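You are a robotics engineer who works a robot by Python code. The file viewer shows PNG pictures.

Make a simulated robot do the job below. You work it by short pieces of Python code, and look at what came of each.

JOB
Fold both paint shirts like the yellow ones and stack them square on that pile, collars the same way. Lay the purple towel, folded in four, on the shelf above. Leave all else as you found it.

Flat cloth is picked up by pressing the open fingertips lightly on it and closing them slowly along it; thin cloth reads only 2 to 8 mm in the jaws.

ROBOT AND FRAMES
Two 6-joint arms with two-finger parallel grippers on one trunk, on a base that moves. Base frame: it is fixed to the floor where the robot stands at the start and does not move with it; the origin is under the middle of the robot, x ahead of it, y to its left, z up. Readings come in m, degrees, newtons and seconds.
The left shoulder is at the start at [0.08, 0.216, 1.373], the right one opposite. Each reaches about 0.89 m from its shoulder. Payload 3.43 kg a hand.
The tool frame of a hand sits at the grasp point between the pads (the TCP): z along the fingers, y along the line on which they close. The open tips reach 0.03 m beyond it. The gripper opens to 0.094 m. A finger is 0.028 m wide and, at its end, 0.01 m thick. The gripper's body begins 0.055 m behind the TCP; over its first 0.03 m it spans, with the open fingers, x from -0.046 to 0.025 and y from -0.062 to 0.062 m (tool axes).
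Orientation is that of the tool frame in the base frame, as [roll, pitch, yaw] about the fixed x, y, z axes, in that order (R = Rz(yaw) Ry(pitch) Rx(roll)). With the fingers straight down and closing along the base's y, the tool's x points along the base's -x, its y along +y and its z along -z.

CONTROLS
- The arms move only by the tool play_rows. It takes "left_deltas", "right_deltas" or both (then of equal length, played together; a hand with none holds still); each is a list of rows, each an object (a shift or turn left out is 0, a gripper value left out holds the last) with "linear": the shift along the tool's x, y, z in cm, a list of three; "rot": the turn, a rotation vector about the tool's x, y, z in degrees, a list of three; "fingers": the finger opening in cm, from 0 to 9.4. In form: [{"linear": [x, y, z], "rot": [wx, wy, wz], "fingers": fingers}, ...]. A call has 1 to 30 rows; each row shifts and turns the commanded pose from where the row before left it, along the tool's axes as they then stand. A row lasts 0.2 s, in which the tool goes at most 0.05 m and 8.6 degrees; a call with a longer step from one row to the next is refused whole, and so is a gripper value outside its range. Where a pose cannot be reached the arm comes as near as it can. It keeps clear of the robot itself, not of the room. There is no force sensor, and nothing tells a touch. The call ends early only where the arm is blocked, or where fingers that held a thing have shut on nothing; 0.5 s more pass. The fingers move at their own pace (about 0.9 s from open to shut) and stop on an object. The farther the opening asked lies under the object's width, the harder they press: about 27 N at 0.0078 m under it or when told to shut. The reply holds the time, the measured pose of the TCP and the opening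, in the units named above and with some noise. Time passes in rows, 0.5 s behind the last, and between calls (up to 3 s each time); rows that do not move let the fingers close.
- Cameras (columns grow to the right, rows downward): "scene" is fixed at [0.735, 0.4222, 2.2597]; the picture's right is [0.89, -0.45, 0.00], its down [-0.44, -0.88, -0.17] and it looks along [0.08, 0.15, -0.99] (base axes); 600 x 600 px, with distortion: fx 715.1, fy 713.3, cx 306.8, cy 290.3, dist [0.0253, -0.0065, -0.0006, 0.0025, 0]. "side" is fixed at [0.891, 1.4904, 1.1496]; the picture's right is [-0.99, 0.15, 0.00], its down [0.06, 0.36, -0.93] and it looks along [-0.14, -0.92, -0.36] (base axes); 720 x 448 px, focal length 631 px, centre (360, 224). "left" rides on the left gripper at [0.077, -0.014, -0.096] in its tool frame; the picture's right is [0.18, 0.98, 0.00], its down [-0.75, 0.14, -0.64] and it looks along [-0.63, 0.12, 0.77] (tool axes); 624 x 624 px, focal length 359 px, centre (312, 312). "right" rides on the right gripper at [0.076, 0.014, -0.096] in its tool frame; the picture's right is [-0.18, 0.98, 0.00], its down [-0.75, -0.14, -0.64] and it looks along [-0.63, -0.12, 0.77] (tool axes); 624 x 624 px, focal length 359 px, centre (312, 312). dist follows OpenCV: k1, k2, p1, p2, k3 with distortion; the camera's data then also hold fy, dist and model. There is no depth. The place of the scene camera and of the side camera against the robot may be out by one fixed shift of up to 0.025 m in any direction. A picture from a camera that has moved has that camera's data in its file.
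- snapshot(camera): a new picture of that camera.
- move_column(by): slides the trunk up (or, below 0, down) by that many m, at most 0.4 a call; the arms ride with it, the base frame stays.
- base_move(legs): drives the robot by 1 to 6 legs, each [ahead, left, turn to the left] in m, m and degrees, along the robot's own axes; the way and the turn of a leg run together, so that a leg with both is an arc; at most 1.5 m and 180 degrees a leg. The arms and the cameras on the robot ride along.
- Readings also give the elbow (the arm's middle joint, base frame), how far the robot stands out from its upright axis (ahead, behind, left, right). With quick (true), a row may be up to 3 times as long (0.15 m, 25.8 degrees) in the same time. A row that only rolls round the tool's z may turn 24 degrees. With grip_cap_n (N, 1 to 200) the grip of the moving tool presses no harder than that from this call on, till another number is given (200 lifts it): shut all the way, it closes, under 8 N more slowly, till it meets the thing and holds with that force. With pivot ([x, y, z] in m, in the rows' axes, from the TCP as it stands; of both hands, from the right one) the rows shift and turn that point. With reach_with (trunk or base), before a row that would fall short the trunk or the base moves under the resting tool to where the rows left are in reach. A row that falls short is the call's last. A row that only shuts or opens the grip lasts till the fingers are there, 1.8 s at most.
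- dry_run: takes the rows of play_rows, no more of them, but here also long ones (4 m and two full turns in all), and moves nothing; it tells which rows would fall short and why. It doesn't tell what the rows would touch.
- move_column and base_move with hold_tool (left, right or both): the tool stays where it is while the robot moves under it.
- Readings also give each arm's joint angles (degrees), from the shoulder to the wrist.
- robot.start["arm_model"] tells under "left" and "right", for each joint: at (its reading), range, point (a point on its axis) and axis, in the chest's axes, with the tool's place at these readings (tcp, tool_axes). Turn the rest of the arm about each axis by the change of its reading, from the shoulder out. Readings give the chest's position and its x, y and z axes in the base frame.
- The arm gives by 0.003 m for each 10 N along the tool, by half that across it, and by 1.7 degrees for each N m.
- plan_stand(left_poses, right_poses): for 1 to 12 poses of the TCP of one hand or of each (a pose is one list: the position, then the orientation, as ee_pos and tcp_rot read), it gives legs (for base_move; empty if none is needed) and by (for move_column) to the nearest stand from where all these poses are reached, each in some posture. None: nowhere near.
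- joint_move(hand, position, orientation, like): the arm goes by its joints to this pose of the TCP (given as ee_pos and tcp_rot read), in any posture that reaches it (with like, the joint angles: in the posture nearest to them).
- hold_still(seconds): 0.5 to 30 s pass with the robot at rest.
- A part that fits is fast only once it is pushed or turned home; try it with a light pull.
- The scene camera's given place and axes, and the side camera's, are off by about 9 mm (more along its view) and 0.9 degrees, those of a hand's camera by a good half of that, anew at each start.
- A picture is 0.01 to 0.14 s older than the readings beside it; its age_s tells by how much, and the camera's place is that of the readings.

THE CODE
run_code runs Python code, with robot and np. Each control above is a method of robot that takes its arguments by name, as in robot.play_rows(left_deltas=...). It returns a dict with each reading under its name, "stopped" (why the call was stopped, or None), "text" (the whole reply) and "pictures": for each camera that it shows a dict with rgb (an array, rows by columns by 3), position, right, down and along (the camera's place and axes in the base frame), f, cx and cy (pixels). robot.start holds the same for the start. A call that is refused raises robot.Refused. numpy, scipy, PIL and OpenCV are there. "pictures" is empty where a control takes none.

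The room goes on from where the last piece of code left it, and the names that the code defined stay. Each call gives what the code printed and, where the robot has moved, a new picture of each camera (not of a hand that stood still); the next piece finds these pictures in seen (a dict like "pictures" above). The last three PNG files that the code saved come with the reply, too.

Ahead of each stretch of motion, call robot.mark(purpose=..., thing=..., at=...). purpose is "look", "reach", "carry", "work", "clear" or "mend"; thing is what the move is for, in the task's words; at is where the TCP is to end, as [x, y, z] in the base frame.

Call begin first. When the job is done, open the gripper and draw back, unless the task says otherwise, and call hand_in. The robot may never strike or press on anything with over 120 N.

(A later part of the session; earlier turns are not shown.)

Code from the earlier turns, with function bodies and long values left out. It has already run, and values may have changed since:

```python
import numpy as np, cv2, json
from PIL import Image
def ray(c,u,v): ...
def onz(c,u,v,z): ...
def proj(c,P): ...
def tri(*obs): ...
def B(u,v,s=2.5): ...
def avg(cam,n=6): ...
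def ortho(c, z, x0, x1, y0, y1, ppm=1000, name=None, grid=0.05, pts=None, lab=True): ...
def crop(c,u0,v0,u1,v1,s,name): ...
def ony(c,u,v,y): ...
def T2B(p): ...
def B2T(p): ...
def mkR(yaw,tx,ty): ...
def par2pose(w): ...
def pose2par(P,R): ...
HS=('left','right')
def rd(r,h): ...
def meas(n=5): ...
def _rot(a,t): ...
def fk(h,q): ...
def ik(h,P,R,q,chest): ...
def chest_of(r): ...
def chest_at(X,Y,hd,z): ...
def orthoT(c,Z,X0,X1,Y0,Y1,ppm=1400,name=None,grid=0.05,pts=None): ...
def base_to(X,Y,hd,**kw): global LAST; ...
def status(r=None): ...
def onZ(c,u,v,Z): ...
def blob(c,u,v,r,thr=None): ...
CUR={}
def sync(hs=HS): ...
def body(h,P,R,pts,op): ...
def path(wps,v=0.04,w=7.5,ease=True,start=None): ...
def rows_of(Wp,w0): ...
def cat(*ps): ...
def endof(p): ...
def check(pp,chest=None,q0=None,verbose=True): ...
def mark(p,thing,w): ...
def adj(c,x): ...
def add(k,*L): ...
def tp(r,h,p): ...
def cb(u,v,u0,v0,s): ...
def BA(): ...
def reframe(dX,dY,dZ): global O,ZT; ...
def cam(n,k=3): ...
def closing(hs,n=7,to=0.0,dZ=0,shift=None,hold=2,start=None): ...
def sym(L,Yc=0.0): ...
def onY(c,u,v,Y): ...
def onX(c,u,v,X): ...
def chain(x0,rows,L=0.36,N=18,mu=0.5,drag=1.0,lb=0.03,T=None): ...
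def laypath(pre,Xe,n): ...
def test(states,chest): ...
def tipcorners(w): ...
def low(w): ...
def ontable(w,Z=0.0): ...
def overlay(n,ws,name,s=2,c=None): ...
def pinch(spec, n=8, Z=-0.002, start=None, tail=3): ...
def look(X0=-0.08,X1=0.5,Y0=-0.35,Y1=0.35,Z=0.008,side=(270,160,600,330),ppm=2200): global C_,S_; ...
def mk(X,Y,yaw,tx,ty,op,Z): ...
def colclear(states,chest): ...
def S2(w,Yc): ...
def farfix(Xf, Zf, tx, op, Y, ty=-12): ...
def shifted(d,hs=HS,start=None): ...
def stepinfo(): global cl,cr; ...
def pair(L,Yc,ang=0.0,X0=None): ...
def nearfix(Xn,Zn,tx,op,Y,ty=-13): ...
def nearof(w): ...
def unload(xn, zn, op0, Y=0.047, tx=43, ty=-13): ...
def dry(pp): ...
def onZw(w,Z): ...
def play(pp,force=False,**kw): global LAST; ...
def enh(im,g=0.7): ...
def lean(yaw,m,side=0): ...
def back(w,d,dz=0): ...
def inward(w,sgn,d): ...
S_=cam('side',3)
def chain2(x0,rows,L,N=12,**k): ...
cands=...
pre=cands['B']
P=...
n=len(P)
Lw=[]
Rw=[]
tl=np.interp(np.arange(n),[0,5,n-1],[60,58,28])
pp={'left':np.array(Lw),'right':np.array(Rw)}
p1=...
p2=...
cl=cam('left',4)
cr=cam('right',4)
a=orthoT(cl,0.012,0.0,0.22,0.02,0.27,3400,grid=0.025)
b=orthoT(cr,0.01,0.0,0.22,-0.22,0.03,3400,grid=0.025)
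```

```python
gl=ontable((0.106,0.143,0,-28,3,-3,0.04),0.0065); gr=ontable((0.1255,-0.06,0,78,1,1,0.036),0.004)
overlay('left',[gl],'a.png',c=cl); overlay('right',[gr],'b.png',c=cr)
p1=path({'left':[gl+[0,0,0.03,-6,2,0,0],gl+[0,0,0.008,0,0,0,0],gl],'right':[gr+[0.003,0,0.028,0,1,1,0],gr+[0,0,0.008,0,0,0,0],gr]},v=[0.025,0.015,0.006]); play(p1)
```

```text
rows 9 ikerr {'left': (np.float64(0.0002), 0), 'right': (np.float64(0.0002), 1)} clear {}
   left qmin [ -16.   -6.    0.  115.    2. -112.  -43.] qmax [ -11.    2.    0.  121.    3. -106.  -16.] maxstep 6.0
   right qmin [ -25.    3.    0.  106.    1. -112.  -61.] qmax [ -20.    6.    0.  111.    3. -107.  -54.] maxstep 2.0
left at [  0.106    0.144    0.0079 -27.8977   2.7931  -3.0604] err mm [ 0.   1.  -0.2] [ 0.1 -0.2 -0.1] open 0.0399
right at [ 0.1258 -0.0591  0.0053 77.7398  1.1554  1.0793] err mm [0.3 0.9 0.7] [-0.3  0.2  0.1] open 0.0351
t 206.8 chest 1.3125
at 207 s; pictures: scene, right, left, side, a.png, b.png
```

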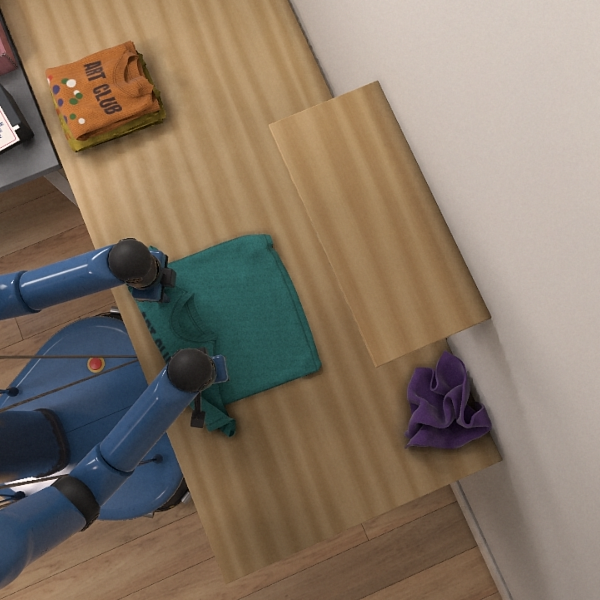

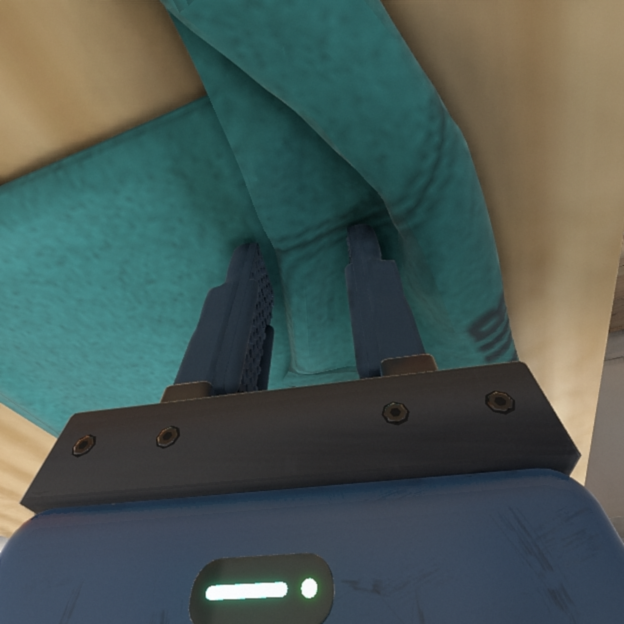

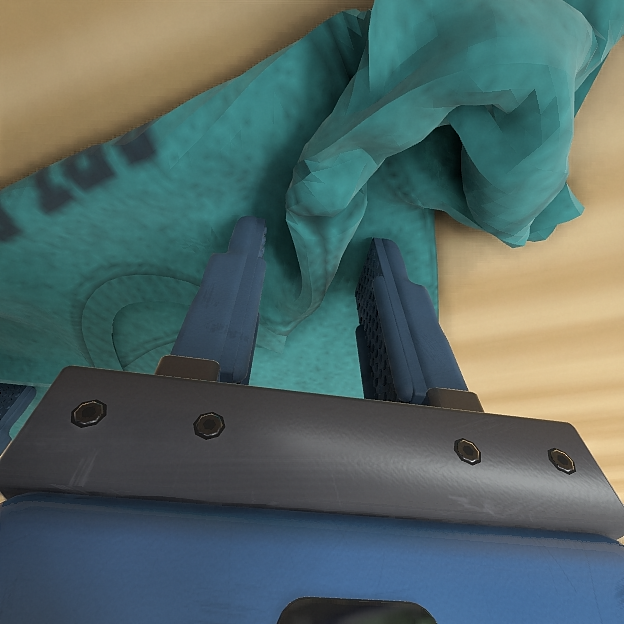

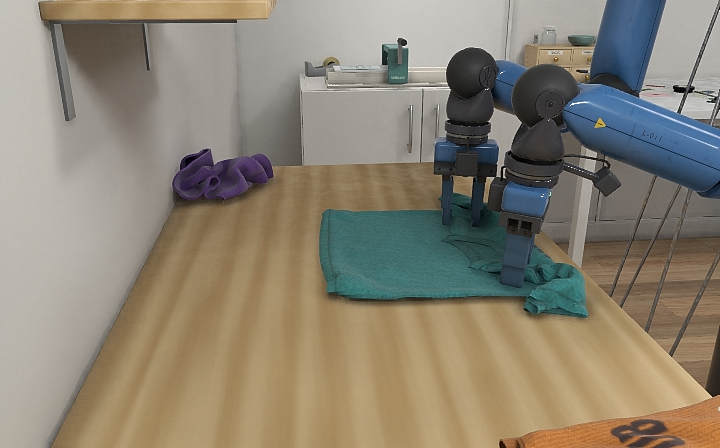

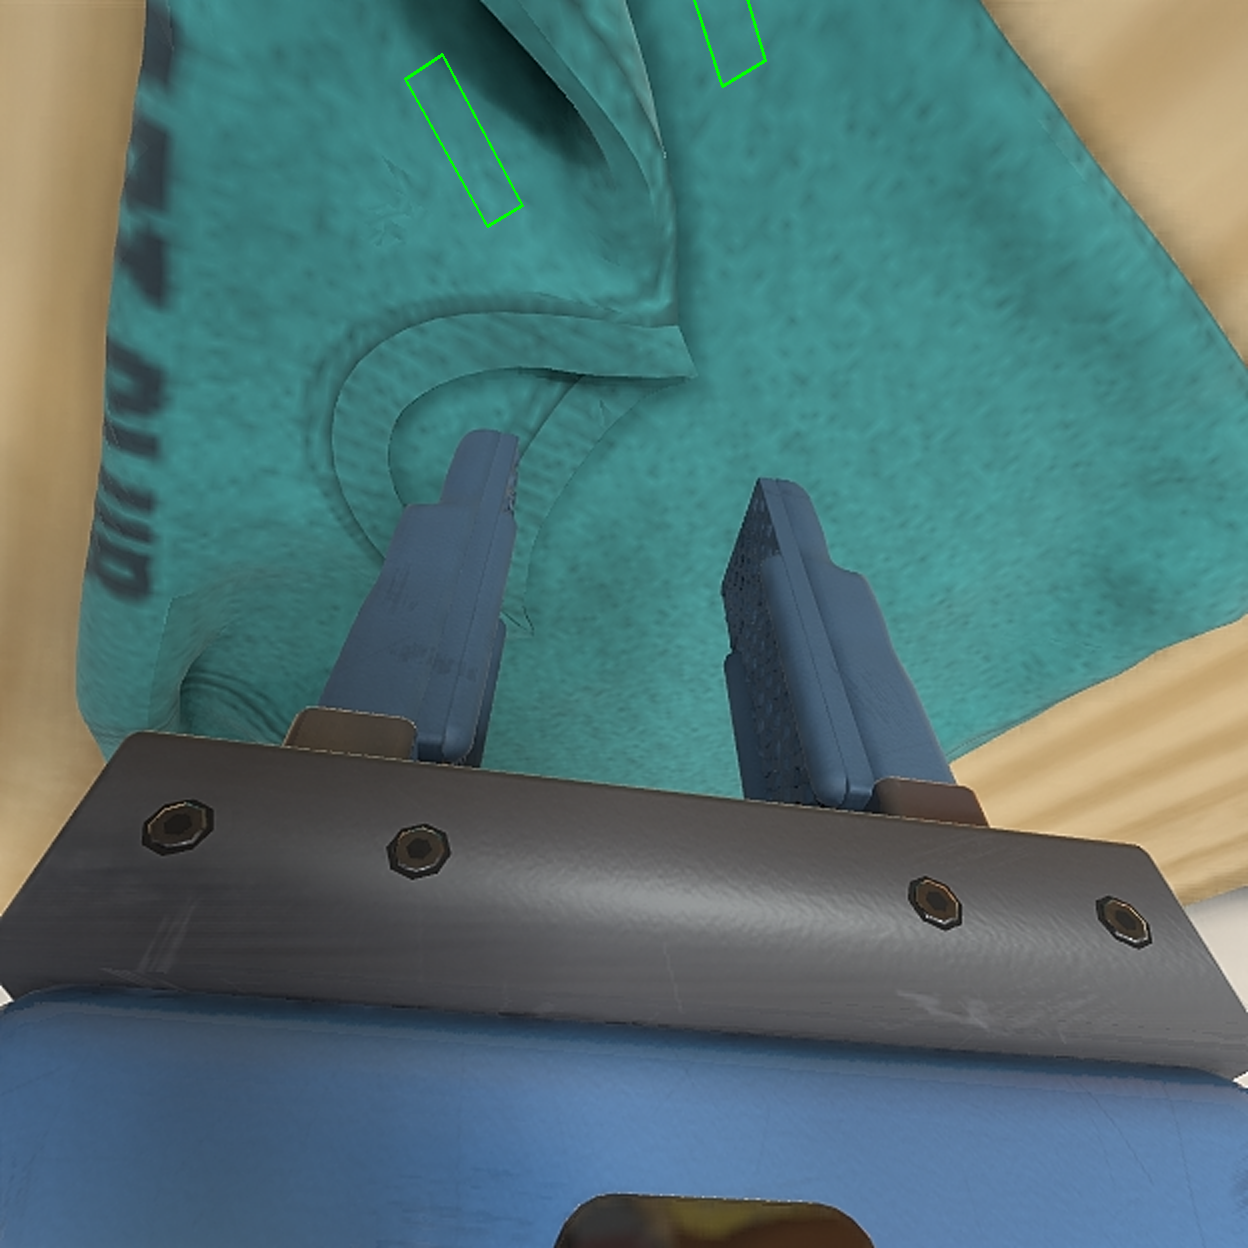

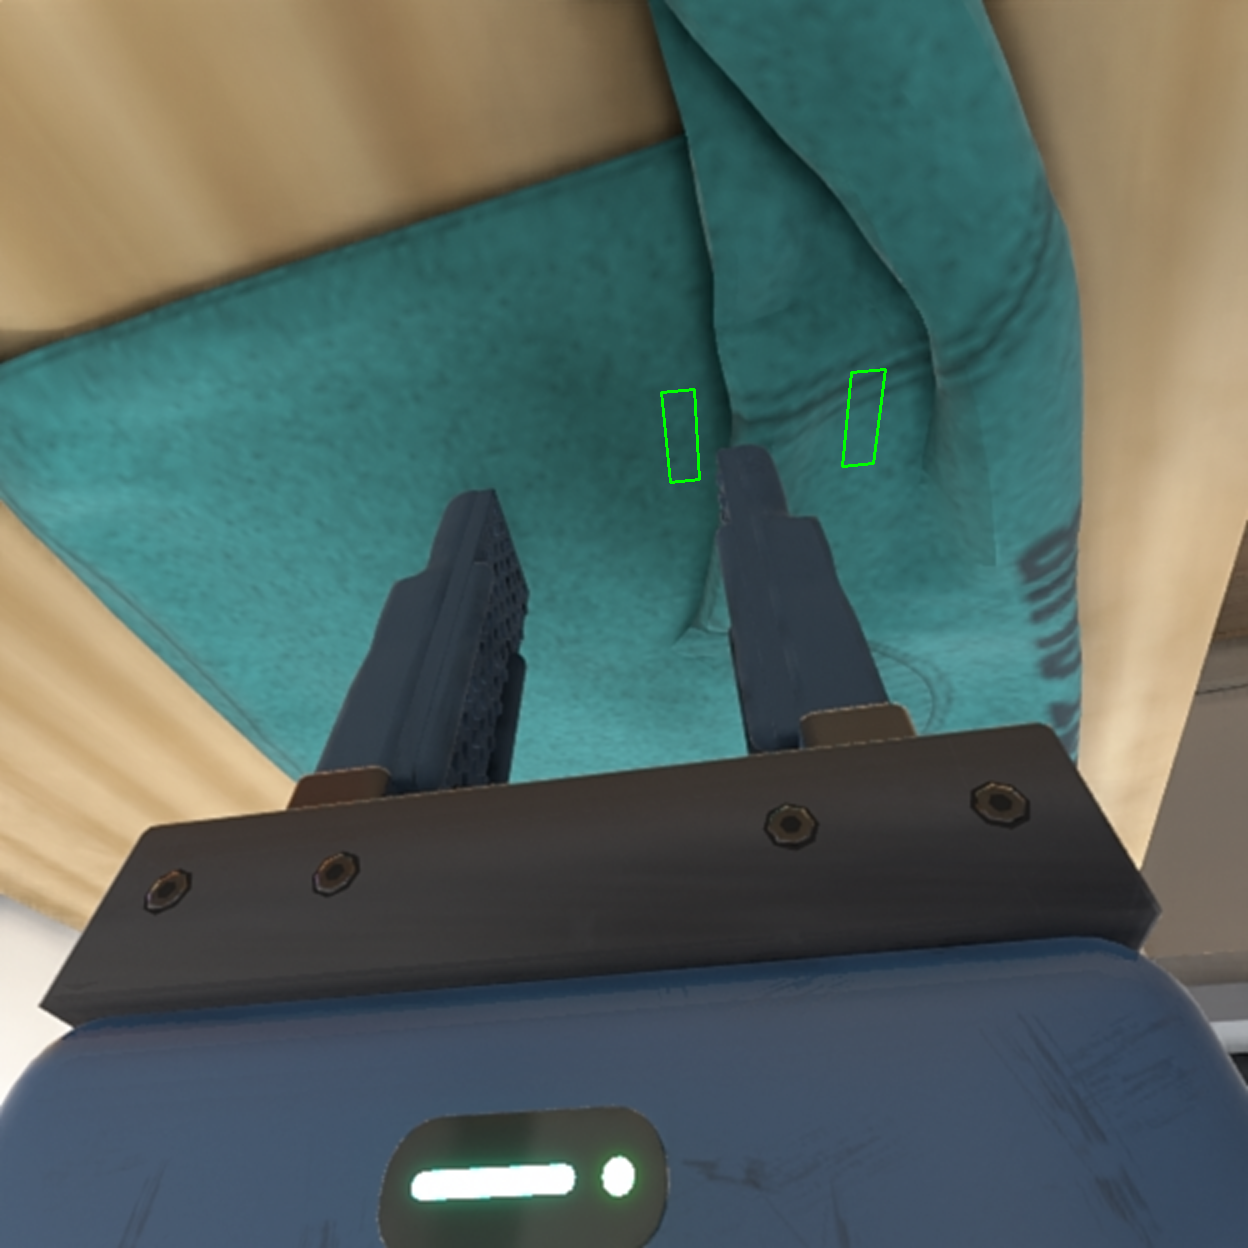

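```python
a=np.radians(-28); ax=np.array([np.cos(a),np.sin(a)])
p0=path({'left':[CUR['left']+np.r_[-0.006*ax,0,0,0,0,0]],'right':[CUR['right']]},v=0.01,ease=False)
p2=pinch({'left':(0,0,0,0,0.0058),'right':(*inward(gr,1,0.014),0,0,0.0042)},n=6,tail=2,start=endof(p0)); play(cat(p0,p2))
cl=cam('left',2); cr=cam('right',2); crop(cl,120,0,520,380,3,'a.png'); crop(cr,120,0,520,380,3,'b.png')
```

```text
rows 9 ikerr {'left': (np.float64(0.0002), 2), 'right': (np.float64(0.0001), 7)} clear {}
   left qmin [ -11.   -7.    0.  117.    2. -107.  -16.] qmax [ -11.   -7.    0.  117.    2. -106.  -16.] maxstep 0.0
   right qmin [ -26.    1.    0.  106.    0. -108.  -54.] qmax [ -25.    3.    0.  108.    1. -107.  -52.] maxstep 0.0
left at [  0.1009   0.1462   0.0068 -27.9011   2.7462  -3.1488] err mm [ 0.2  0.4 -0.2] [ 0.1 -0.3 -0.1] open 0.0029
right at [ 0.1131 -0.0559  0.0051 77.7409  1.0577  1.1006] err mm [1.3 1.2 0.5] [-0.3  0.1  0.1] open 0.0025
t 209.2 chest 1.3126
at 209 s; pictures: scene, right, left, side, a.png, b.png
```

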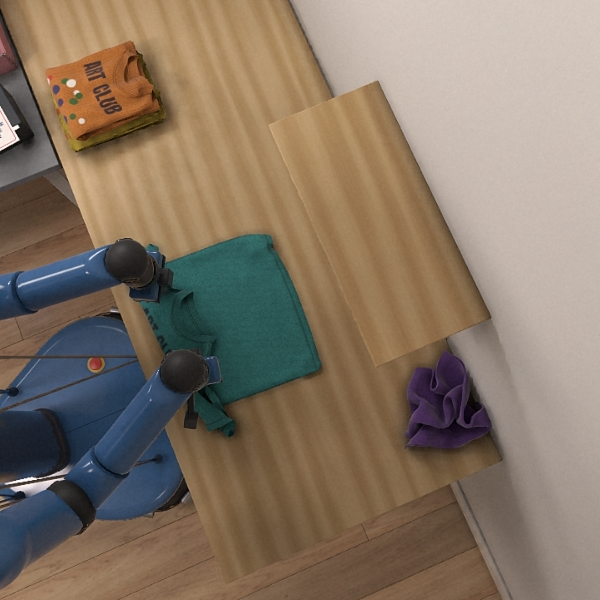

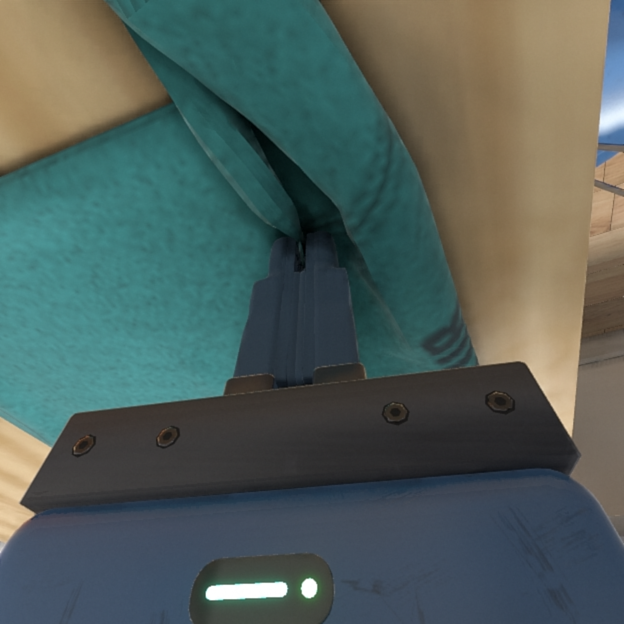

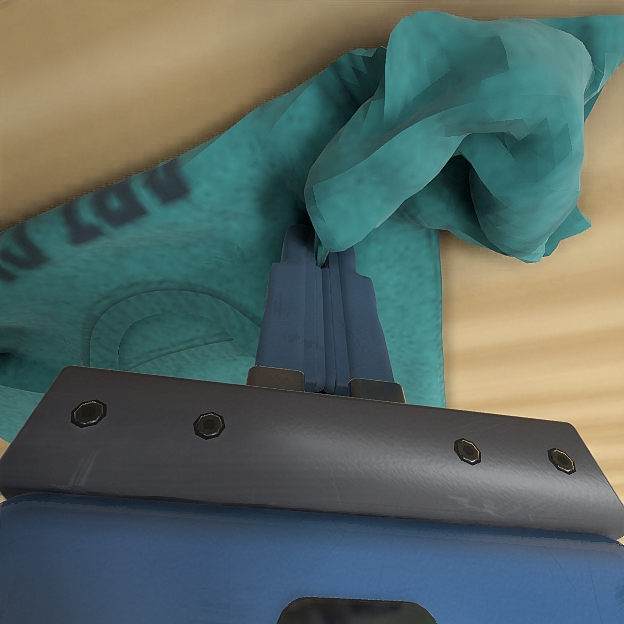

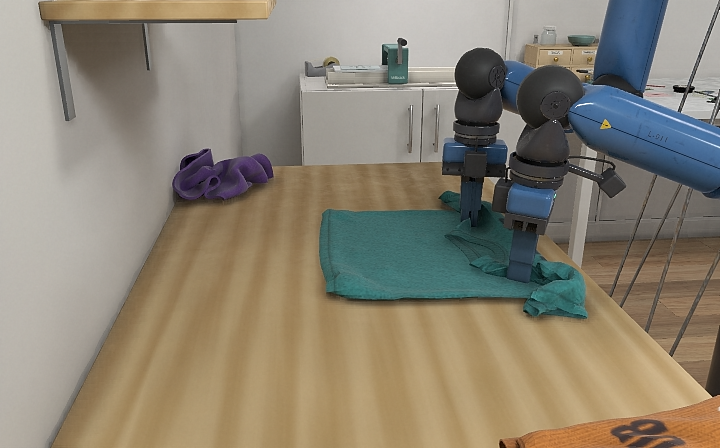

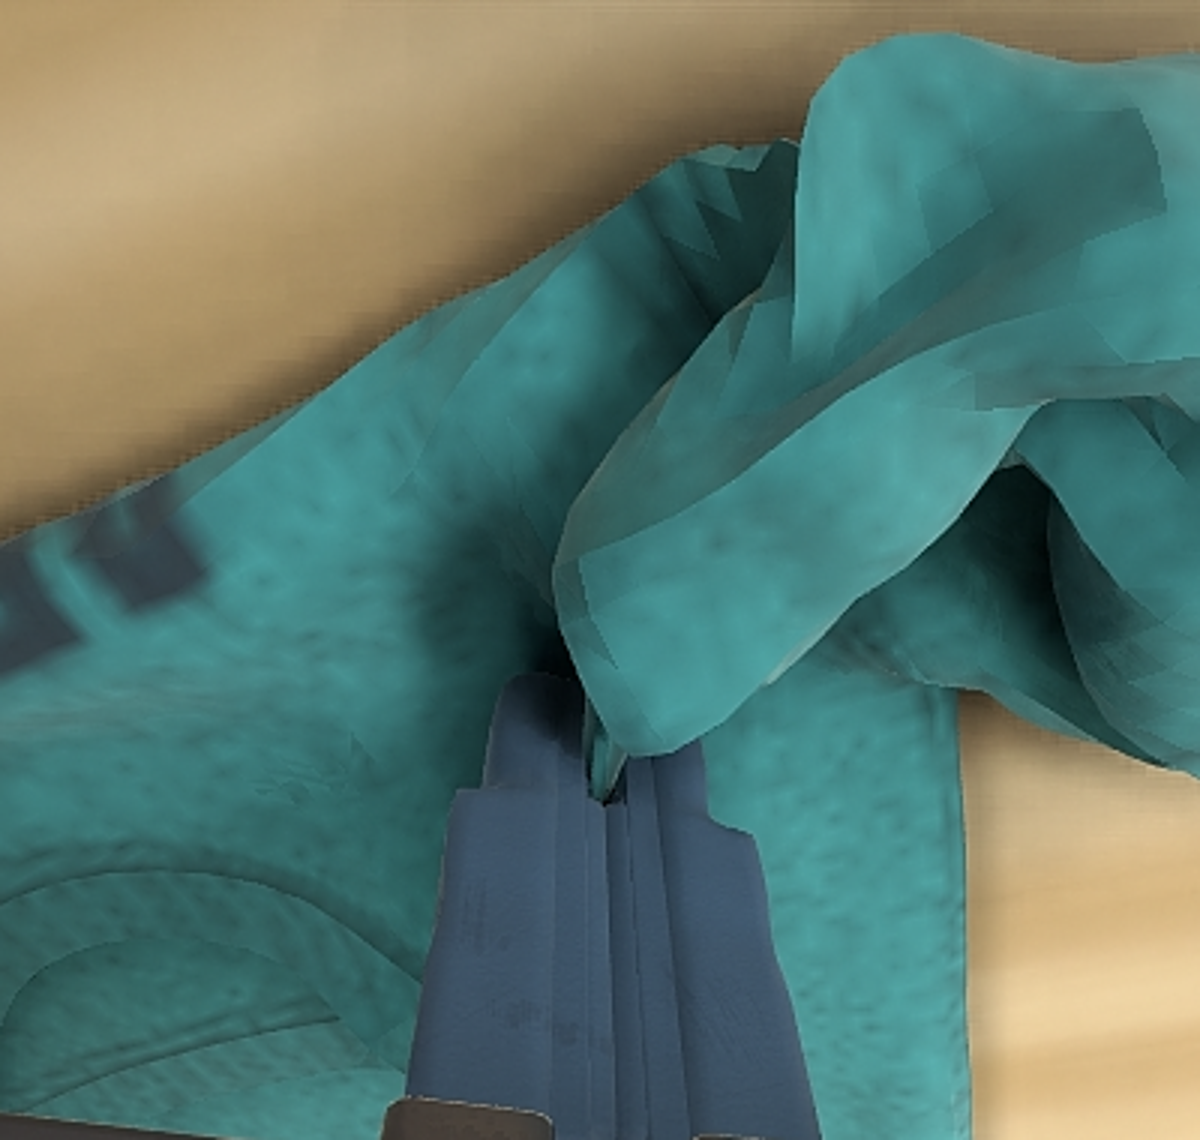

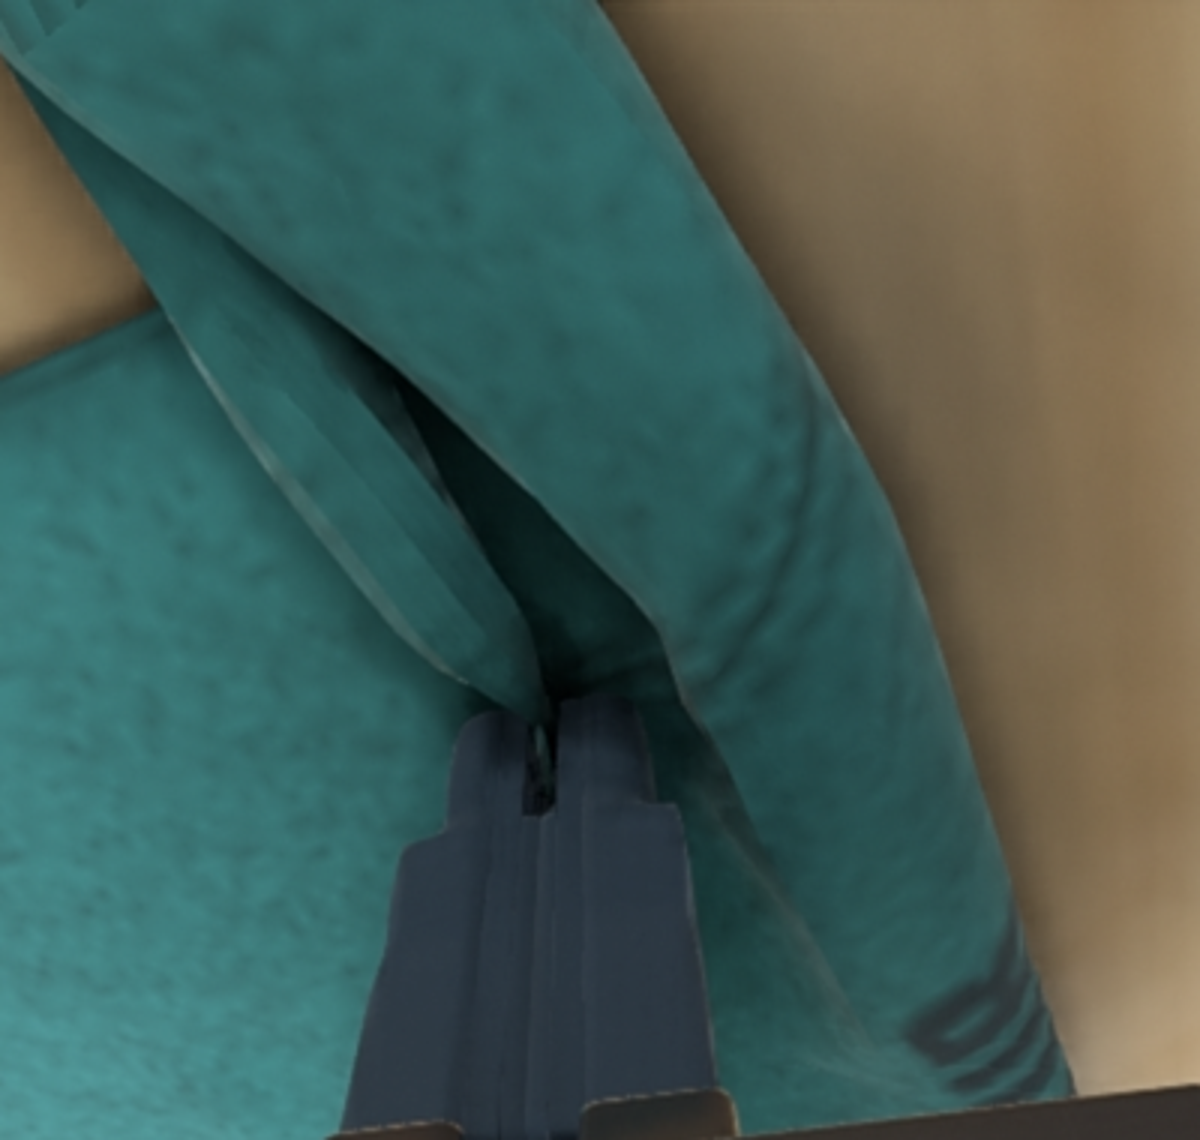

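```python
pp=path({'left':[(0.09,0.138,0.055,-45,14,-3,0),(0.13,0.122,0.16,-68,32,-2,0),(0.23,0.108,0.30,-82,50,0,0),(0.30,0.10,0.41,-87,60,0,0)],
         'right':[(0.098,-0.07,0.055,80,14,1,0),(0.13,-0.092,0.16,83,32,1,0),(0.23,-0.108,0.30,85,50,0,0),(0.30,-0.118,0.405,87,60,0,0)]},v=0.035)
mark('work','teal paint shirt',pp['left'][-1]); play(pp)
S_=cam('side',3); crop(S_,200,0,520,320,4,'a.png'); C_=cam('scene',4); Image.fromarray(enh(orthoT(C_,0.38,0.2,0.42,-0.3,0.3,2600))).save('top.png')
```

```text
rows 17 ikerr {'left': (np.float64(0.0), 16), 'right': (np.float64(0.0), 16)} clear {}
   left qmin [ -23.  -14.    0.  119.  -18. -106.  -81.] qmax [ -11.   29.    0.  144.    2. -102.  -19.] maxstep 5.0
   right qmin [ -30.   -9.    0.  111.  -17. -107.  -82.] qmax [ -18.   27.    0.  143.   -1. -104.  -52.] maxstep 6.0
left at [  0.3      0.101    0.4099 -86.9972  59.8369  -0.1258] err mm [ 0.   1.  -0.1] [ 0.  -0.2 -0.1] open 0.0029
right at [ 0.3006 -0.1165  0.4049 87.1065 60.0315 -0.0077] err mm [ 0.6  1.5 -0.1] [ 0.1  0.  -0. ] open 0.0025
t 213.3 chest 1.3125
at 219 s; pictures: scene, right, left, side, a.png, top.png
```

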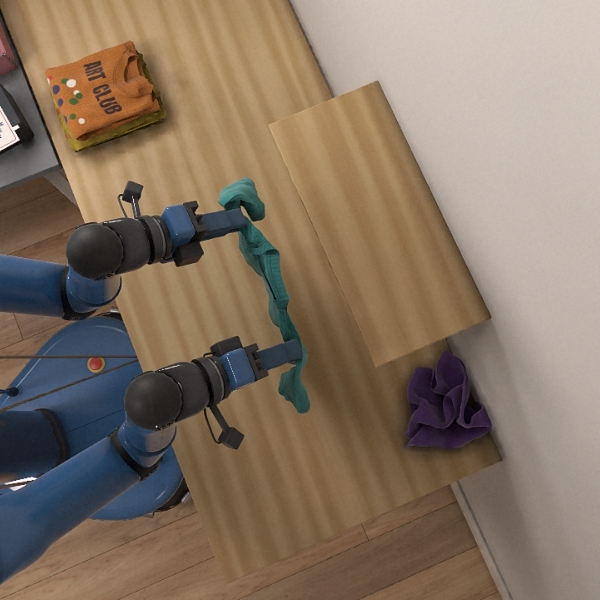

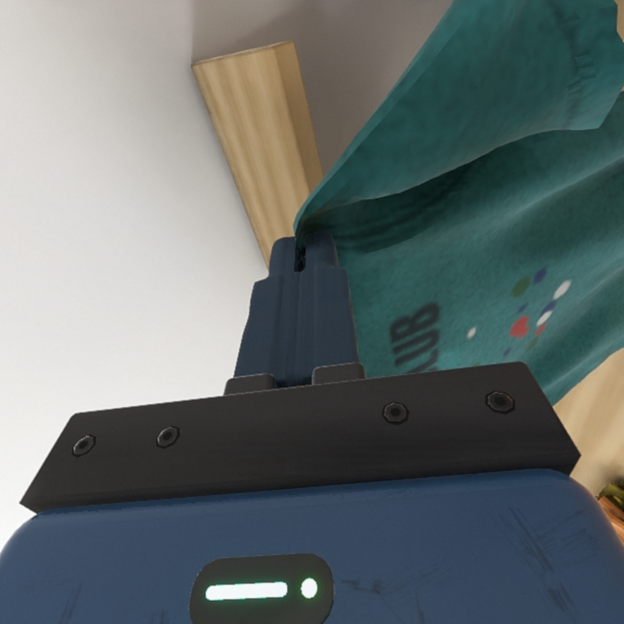

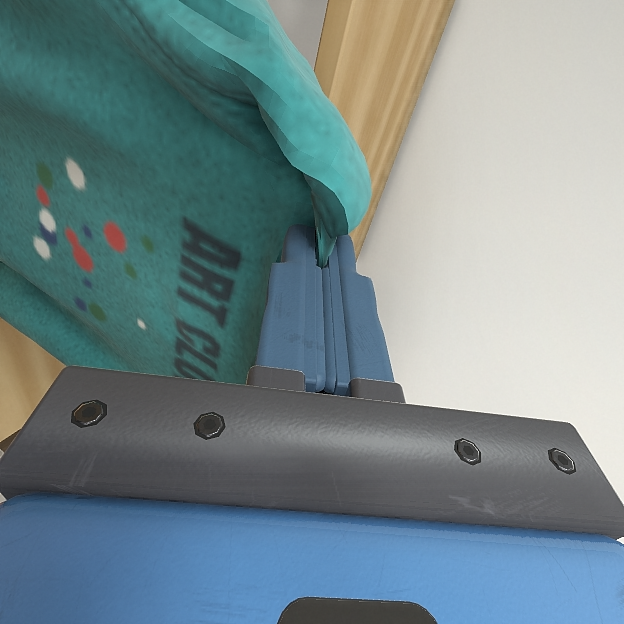

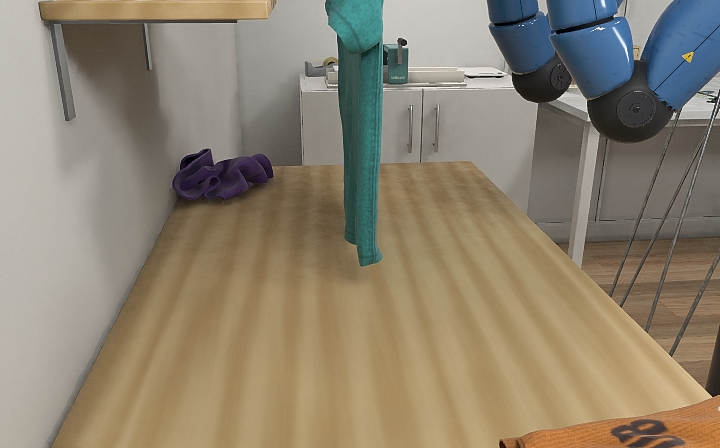

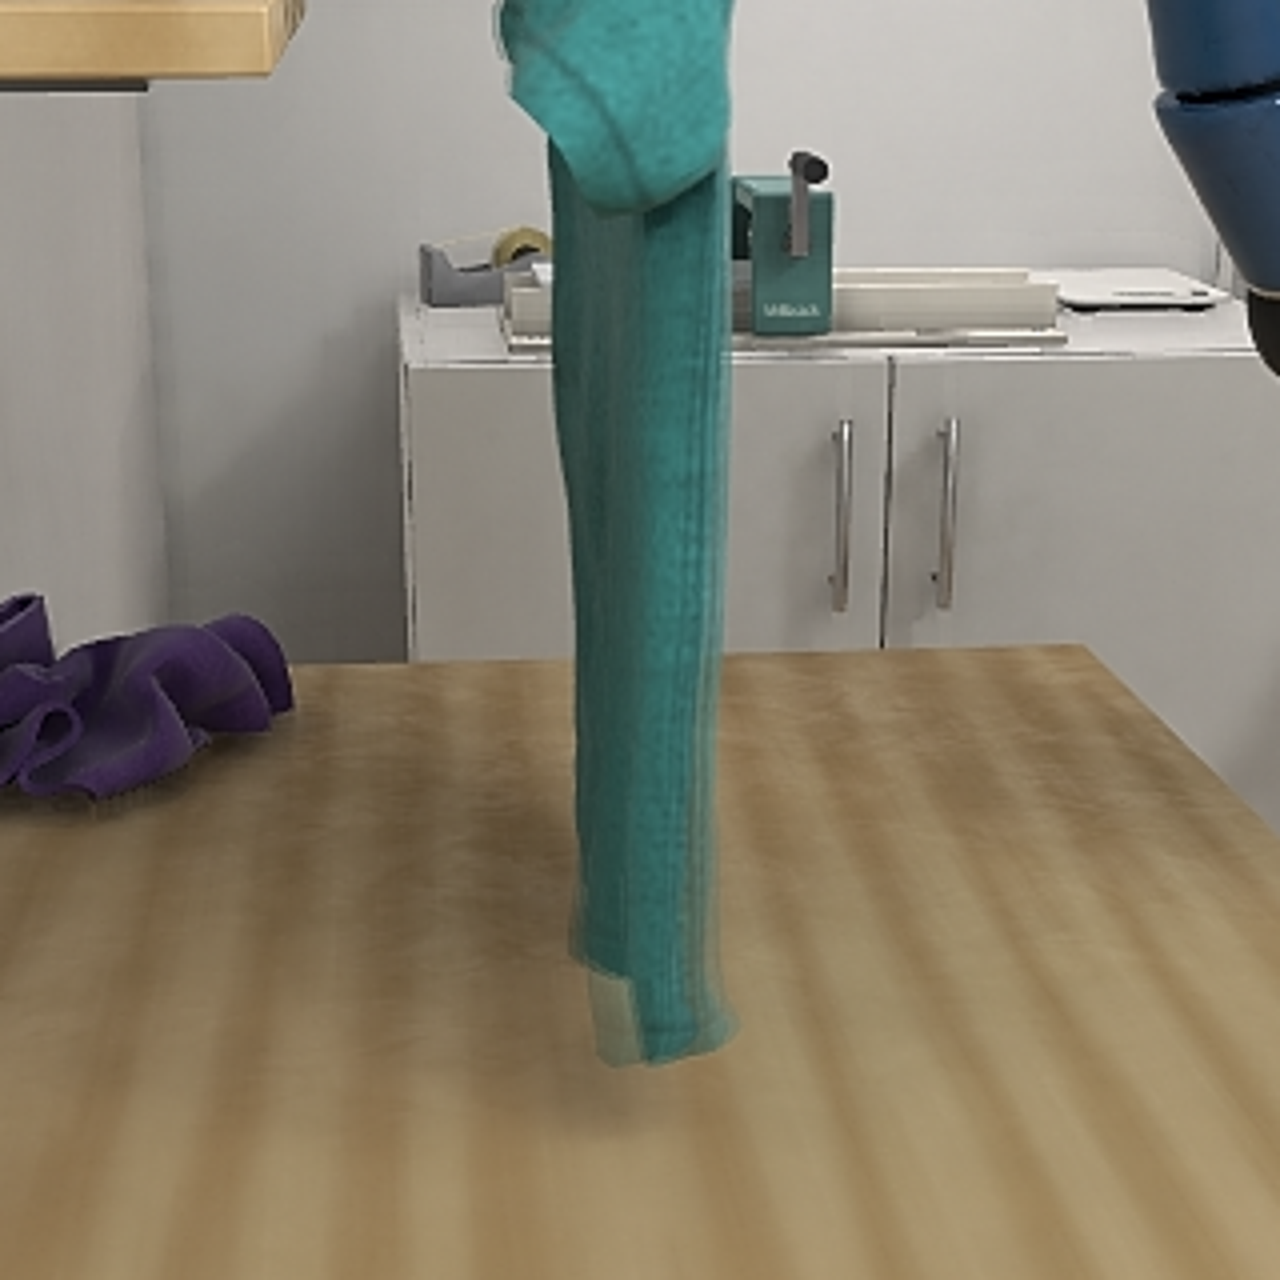

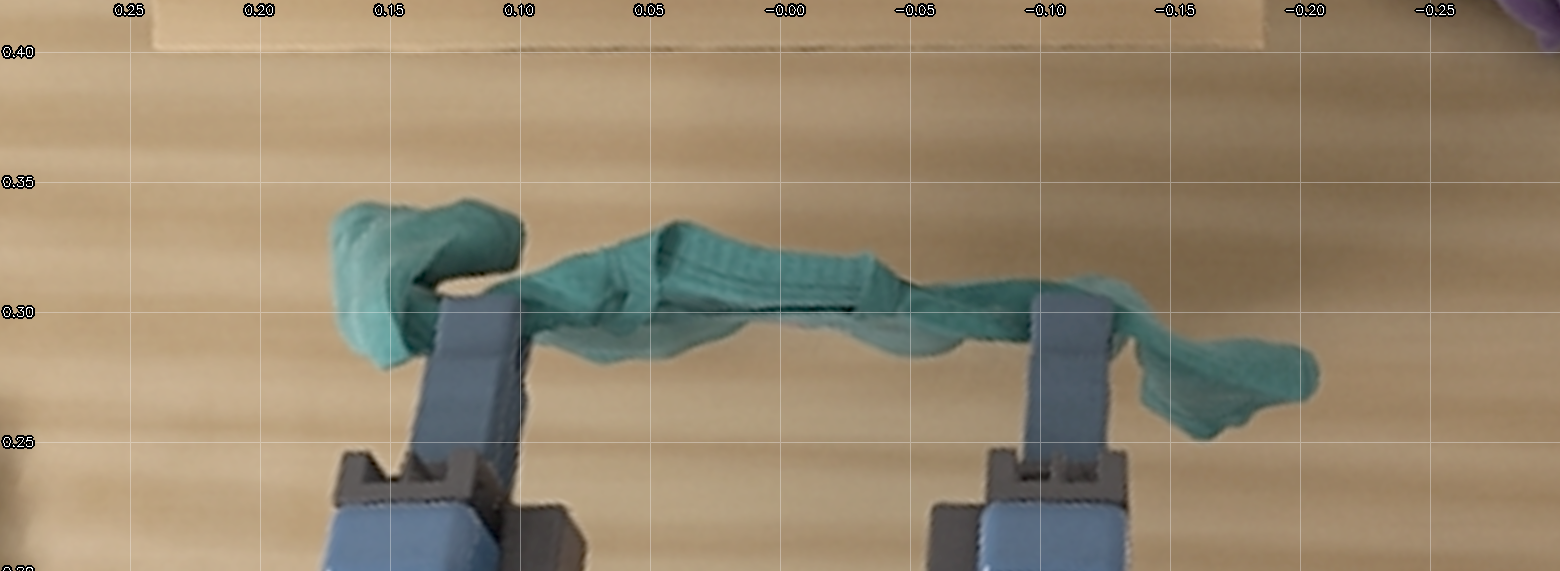

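```python
status()
print(CUR)
import inspect
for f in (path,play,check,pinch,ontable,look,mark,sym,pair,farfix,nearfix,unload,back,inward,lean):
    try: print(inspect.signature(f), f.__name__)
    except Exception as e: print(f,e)
from PIL import Image
for n in ('scene','side'):
    r=robot.snapshot(camera=n)
    Image.fromarray(r['pictures'][n]['rgb']).save(n+'.png')
```

```text
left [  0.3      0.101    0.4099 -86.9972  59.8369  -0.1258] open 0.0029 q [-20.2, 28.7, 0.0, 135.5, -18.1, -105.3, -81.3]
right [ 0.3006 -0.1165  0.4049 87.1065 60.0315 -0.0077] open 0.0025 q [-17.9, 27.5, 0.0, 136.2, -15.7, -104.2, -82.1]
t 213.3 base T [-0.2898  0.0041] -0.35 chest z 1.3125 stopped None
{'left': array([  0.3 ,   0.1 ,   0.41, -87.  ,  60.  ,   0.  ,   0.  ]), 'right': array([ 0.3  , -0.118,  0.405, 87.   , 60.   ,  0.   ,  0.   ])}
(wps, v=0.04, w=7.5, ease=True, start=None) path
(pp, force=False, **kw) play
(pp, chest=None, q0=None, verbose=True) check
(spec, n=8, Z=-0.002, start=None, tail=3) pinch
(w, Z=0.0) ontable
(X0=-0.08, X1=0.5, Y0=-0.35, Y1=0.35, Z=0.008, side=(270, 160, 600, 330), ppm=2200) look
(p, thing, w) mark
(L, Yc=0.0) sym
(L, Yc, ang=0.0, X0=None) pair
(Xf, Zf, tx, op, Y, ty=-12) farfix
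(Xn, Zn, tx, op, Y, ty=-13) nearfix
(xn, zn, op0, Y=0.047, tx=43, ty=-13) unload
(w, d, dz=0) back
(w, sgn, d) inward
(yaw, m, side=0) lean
at 224 s; pictures: scene.png, side.png
```

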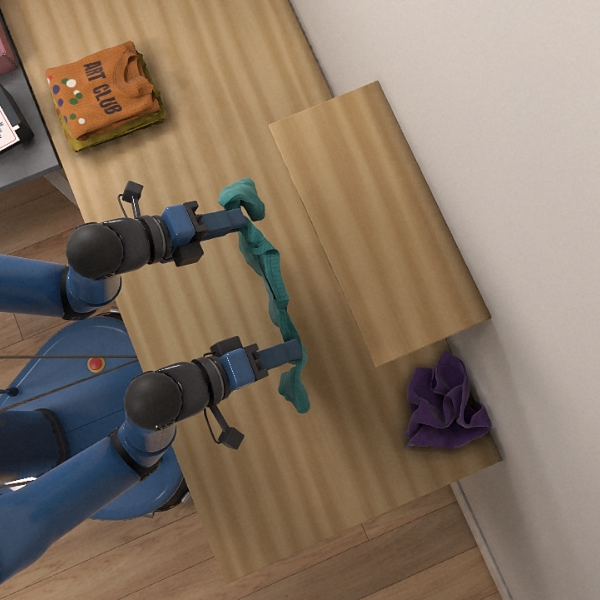

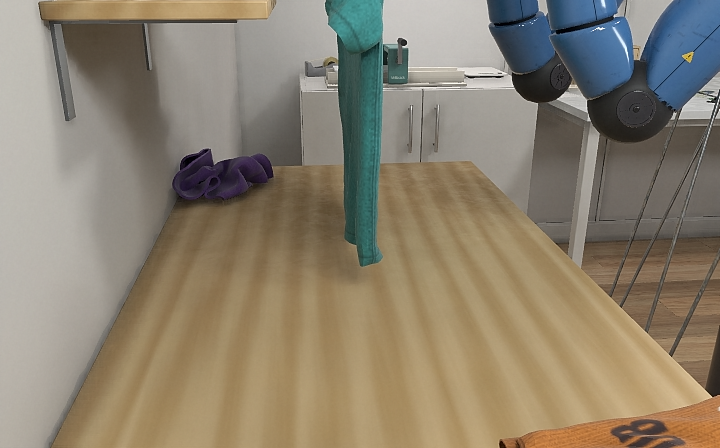

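```python
def lp(pre,end,n):
    a=np.array(pre[-1]); return [np.array(p) for p in pre]+[a+(np.array(end)-a)*(i+1)/n for i in range(n)]
def sim(nm,x0,rows,L):
    for dr in (0.5,1.5,3):
        o=chain(x0,rows,L=L,drag=dr)
        first=next(i for i in range(len(o)) if o[i][-1,1]<0.002)
        print(nm,'drag',dr,'touch t',first/10,'hemX at touch',o[first][-1,0].round(3),'final hem',o[-1][-1].round(3),'max X',o[-1][:,0].max().round(3), 'maxX at shelf height',max((f[(f[:,1]>0.33)&(f[:,1]<0.36),0].max() if ((f[:,1]>0.33)&(f[:,1]<0.36)).any() else 0) for f in o).round(3))
sim('orange',(0.325,0.40),lp([(0.371,0.40),(0.383,0.385),(0.360,0.345),(0.326,0.315)],(0.062,0.022),10),0.348)
A=[(0.335,0.415),(0.378,0.418),(0.385,0.403),(0.362,0.366),(0.328,0.336)]
Bq=[(0.347,0.415),(0.385,0.41),(0.378,0.385),(0.350,0.350),(0.320,0.322)]
Cq=[(0.325,0.415),(0.372,0.42),(0.385,0.405),(0.362,0.366),(0.328,0.336)]
for nm,pre in (('A',A),('B',Bq),('C',Cq)):
    sim(nm,(0.30,0.408),lp(pre,(0.05,0.022),10),0.372)
```

```text
orange drag 0.5 touch t 0.8 hemX at touch 0.429 final hem [0.378 0.   ] max X 0.378 maxX at shelf height 0.379
orange drag 1.5 touch t 0.8 hemX at touch 0.42 final hem [0.395 0.   ] max X 0.395 maxX at shelf height 0.378
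orange drag 3 touch t 0.7 hemX at touch 0.408 final hem [0.397 0.   ] max X 0.397 maxX at shelf height 0.377
A drag 0.5 touch t 1.0 hemX at touch 0.435 final hem [0.376 0.   ] max X 0.376 maxX at shelf height 0.386
A drag 1.5 touch t 1.0 hemX at touch 0.431 final hem [0.4 0. ] max X 0.4 maxX at shelf height 0.384
A drag 3 touch t 0.9 hemX at touch 0.418 final hem [0.407 0.   ] max X 0.407 maxX at shelf height 0.382
B drag 0.5 touch t 0.9 hemX at touch 0.451 final hem [0.386 0.   ] max X 0.386 maxX at shelf height 0.382
B drag 1.5 touch t 0.9 hemX at touch 0.44 final hem [0.407 0.   ] max X 0.407 maxX at shelf height 0.381
B drag 3 touch t 0.8 hemX at touch 0.421 final hem [0.413 0.   ] max X 0.413 maxX at shelf height 0.379
C drag 0.5 touch t 1.0 hemX at touch 0.44 final hem [0.379 0.   ] max X 0.379 maxX at shelf height 0.384
C drag 1.5 touch t 1.0 hemX at touch 0.432 final hem [0.401 0.   ] max X 0.401 maxX at shelf height 0.382
C drag 3 touch t 0.9 hemX at touch 0.415 final hem [0.405 0.   ] max X 0.405 maxX at shelf height 0.38
at 224 s; pictures: none, as the robot has not moved
```

```python
XZ=lp(Bq,(0.052,0.02),10)+[np.array([0.046,0.016])]
tl=np.r_[60,60,60,58,55,np.linspace(52,38,10),40]
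Lw=np.array([[x,0.10+0.009*min(1,i/5),z,-87,t,0,0] for i,((x,z),t) in enumerate(zip(XZ,tl))])
Rw=np.array([[x,-0.118+0.009*min(1,i/5),z-0.005*max(0,1-i/12),87,t,0,0] for i,((x,z),t) in enumerate(zip(XZ,tl))])
pp={'left':Lw,'right':Rw}
for h in pp: print([ (round(float(np.linalg.norm(r['linear'])),2),round(float(np.linalg.norm(r['rot'])),1)) for r in rows_of(pp[h],CUR[h])])
print(check(pp)[:2]); print(low(Lw[-1]) if callable(low) else low)
```

```text
[(4.73, 0.0), (3.84, 0.0), (2.6, 0.0), (4.38, 2.0), (3.96, 3.0), (3.89, 3.0), (3.96, 1.6), (3.96, 1.6), (3.96, 1.6), (3.96, 1.6), (3.96, 1.6), (3.96, 1.6), (3.96, 1.6), (3.96, 1.6), (3.96, 1.6), (0.83, 2.0)]
[(4.73, 0.0), (3.83, 0.0), (2.56, 0.0), (4.35, 2.0), (3.93, 3.0), (3.85, 3.0), (3.93, 1.6), (3.93, 1.6), (3.92, 1.6), (3.92, 1.6), (3.93, 1.6), (3.93, 1.6), (3.93, 1.6), (3.96, 1.6), (3.96, 1.6), (0.83, 2.0)]
rows 16 ikerr {'left': (np.float64(0.0), 15), 'right': (np.float64(0.0), 15)} clear {'shelf': (0.034, 'right', 2)}
   left qmin [ -45.  -33.    0.  119.  -30. -100.  -81.] qmax [-16.  35.   0. 137. -14. -67. -37.] maxstep 7.0
   right qmin [ -45.  -33.    0.  120.  -29. -100.  -82.] qmax [-14.  34.   0. 137. -12. -66. -37.] maxstep 8.0
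(np.float64(0.0), 0.034)
(np.float64(-0.006214491979248268), np.float64(0.00020457493682447814))
at 224 s; pictures: none, as the robot has not moved
```

```python
mark('work','teal paint shirt: lay it flat, face down',Lw[-1])
play(pp); look()
```

```text
rows 16 ikerr {'left': (np.float64(0.0), 15), 'right': (np.float64(0.0), 15)} clear {'shelf': (0.034, 'right', 2)}
   left qmin [ -45.  -33.    0.  119.  -30. -100.  -81.] qmax [-16.  35.   0. 137. -14. -67. -37.] maxstep 7.0
   right qmin [ -45.  -33.    0.  120.  -29. -100.  -82.] qmax [-14.  34.   0. 137. -12. -66. -37.] maxstep 8.0
left at [  0.0458   0.1094   0.0155 -86.8128  40.0541  -0.2714] err mm [-0.2  0.4 -0.5] [ 0.2  0.1 -0.3] open 0.0029
right at [ 0.0464 -0.1075  0.0155 86.7514 39.9503  0.1246] err mm [ 0.4  1.5 -0.5] [-0.2 -0.   0.1] open 0.0025
t 228.6 chest 1.3125
at 229 s; pictures: scene, right, left, side, top.png, a.png
```

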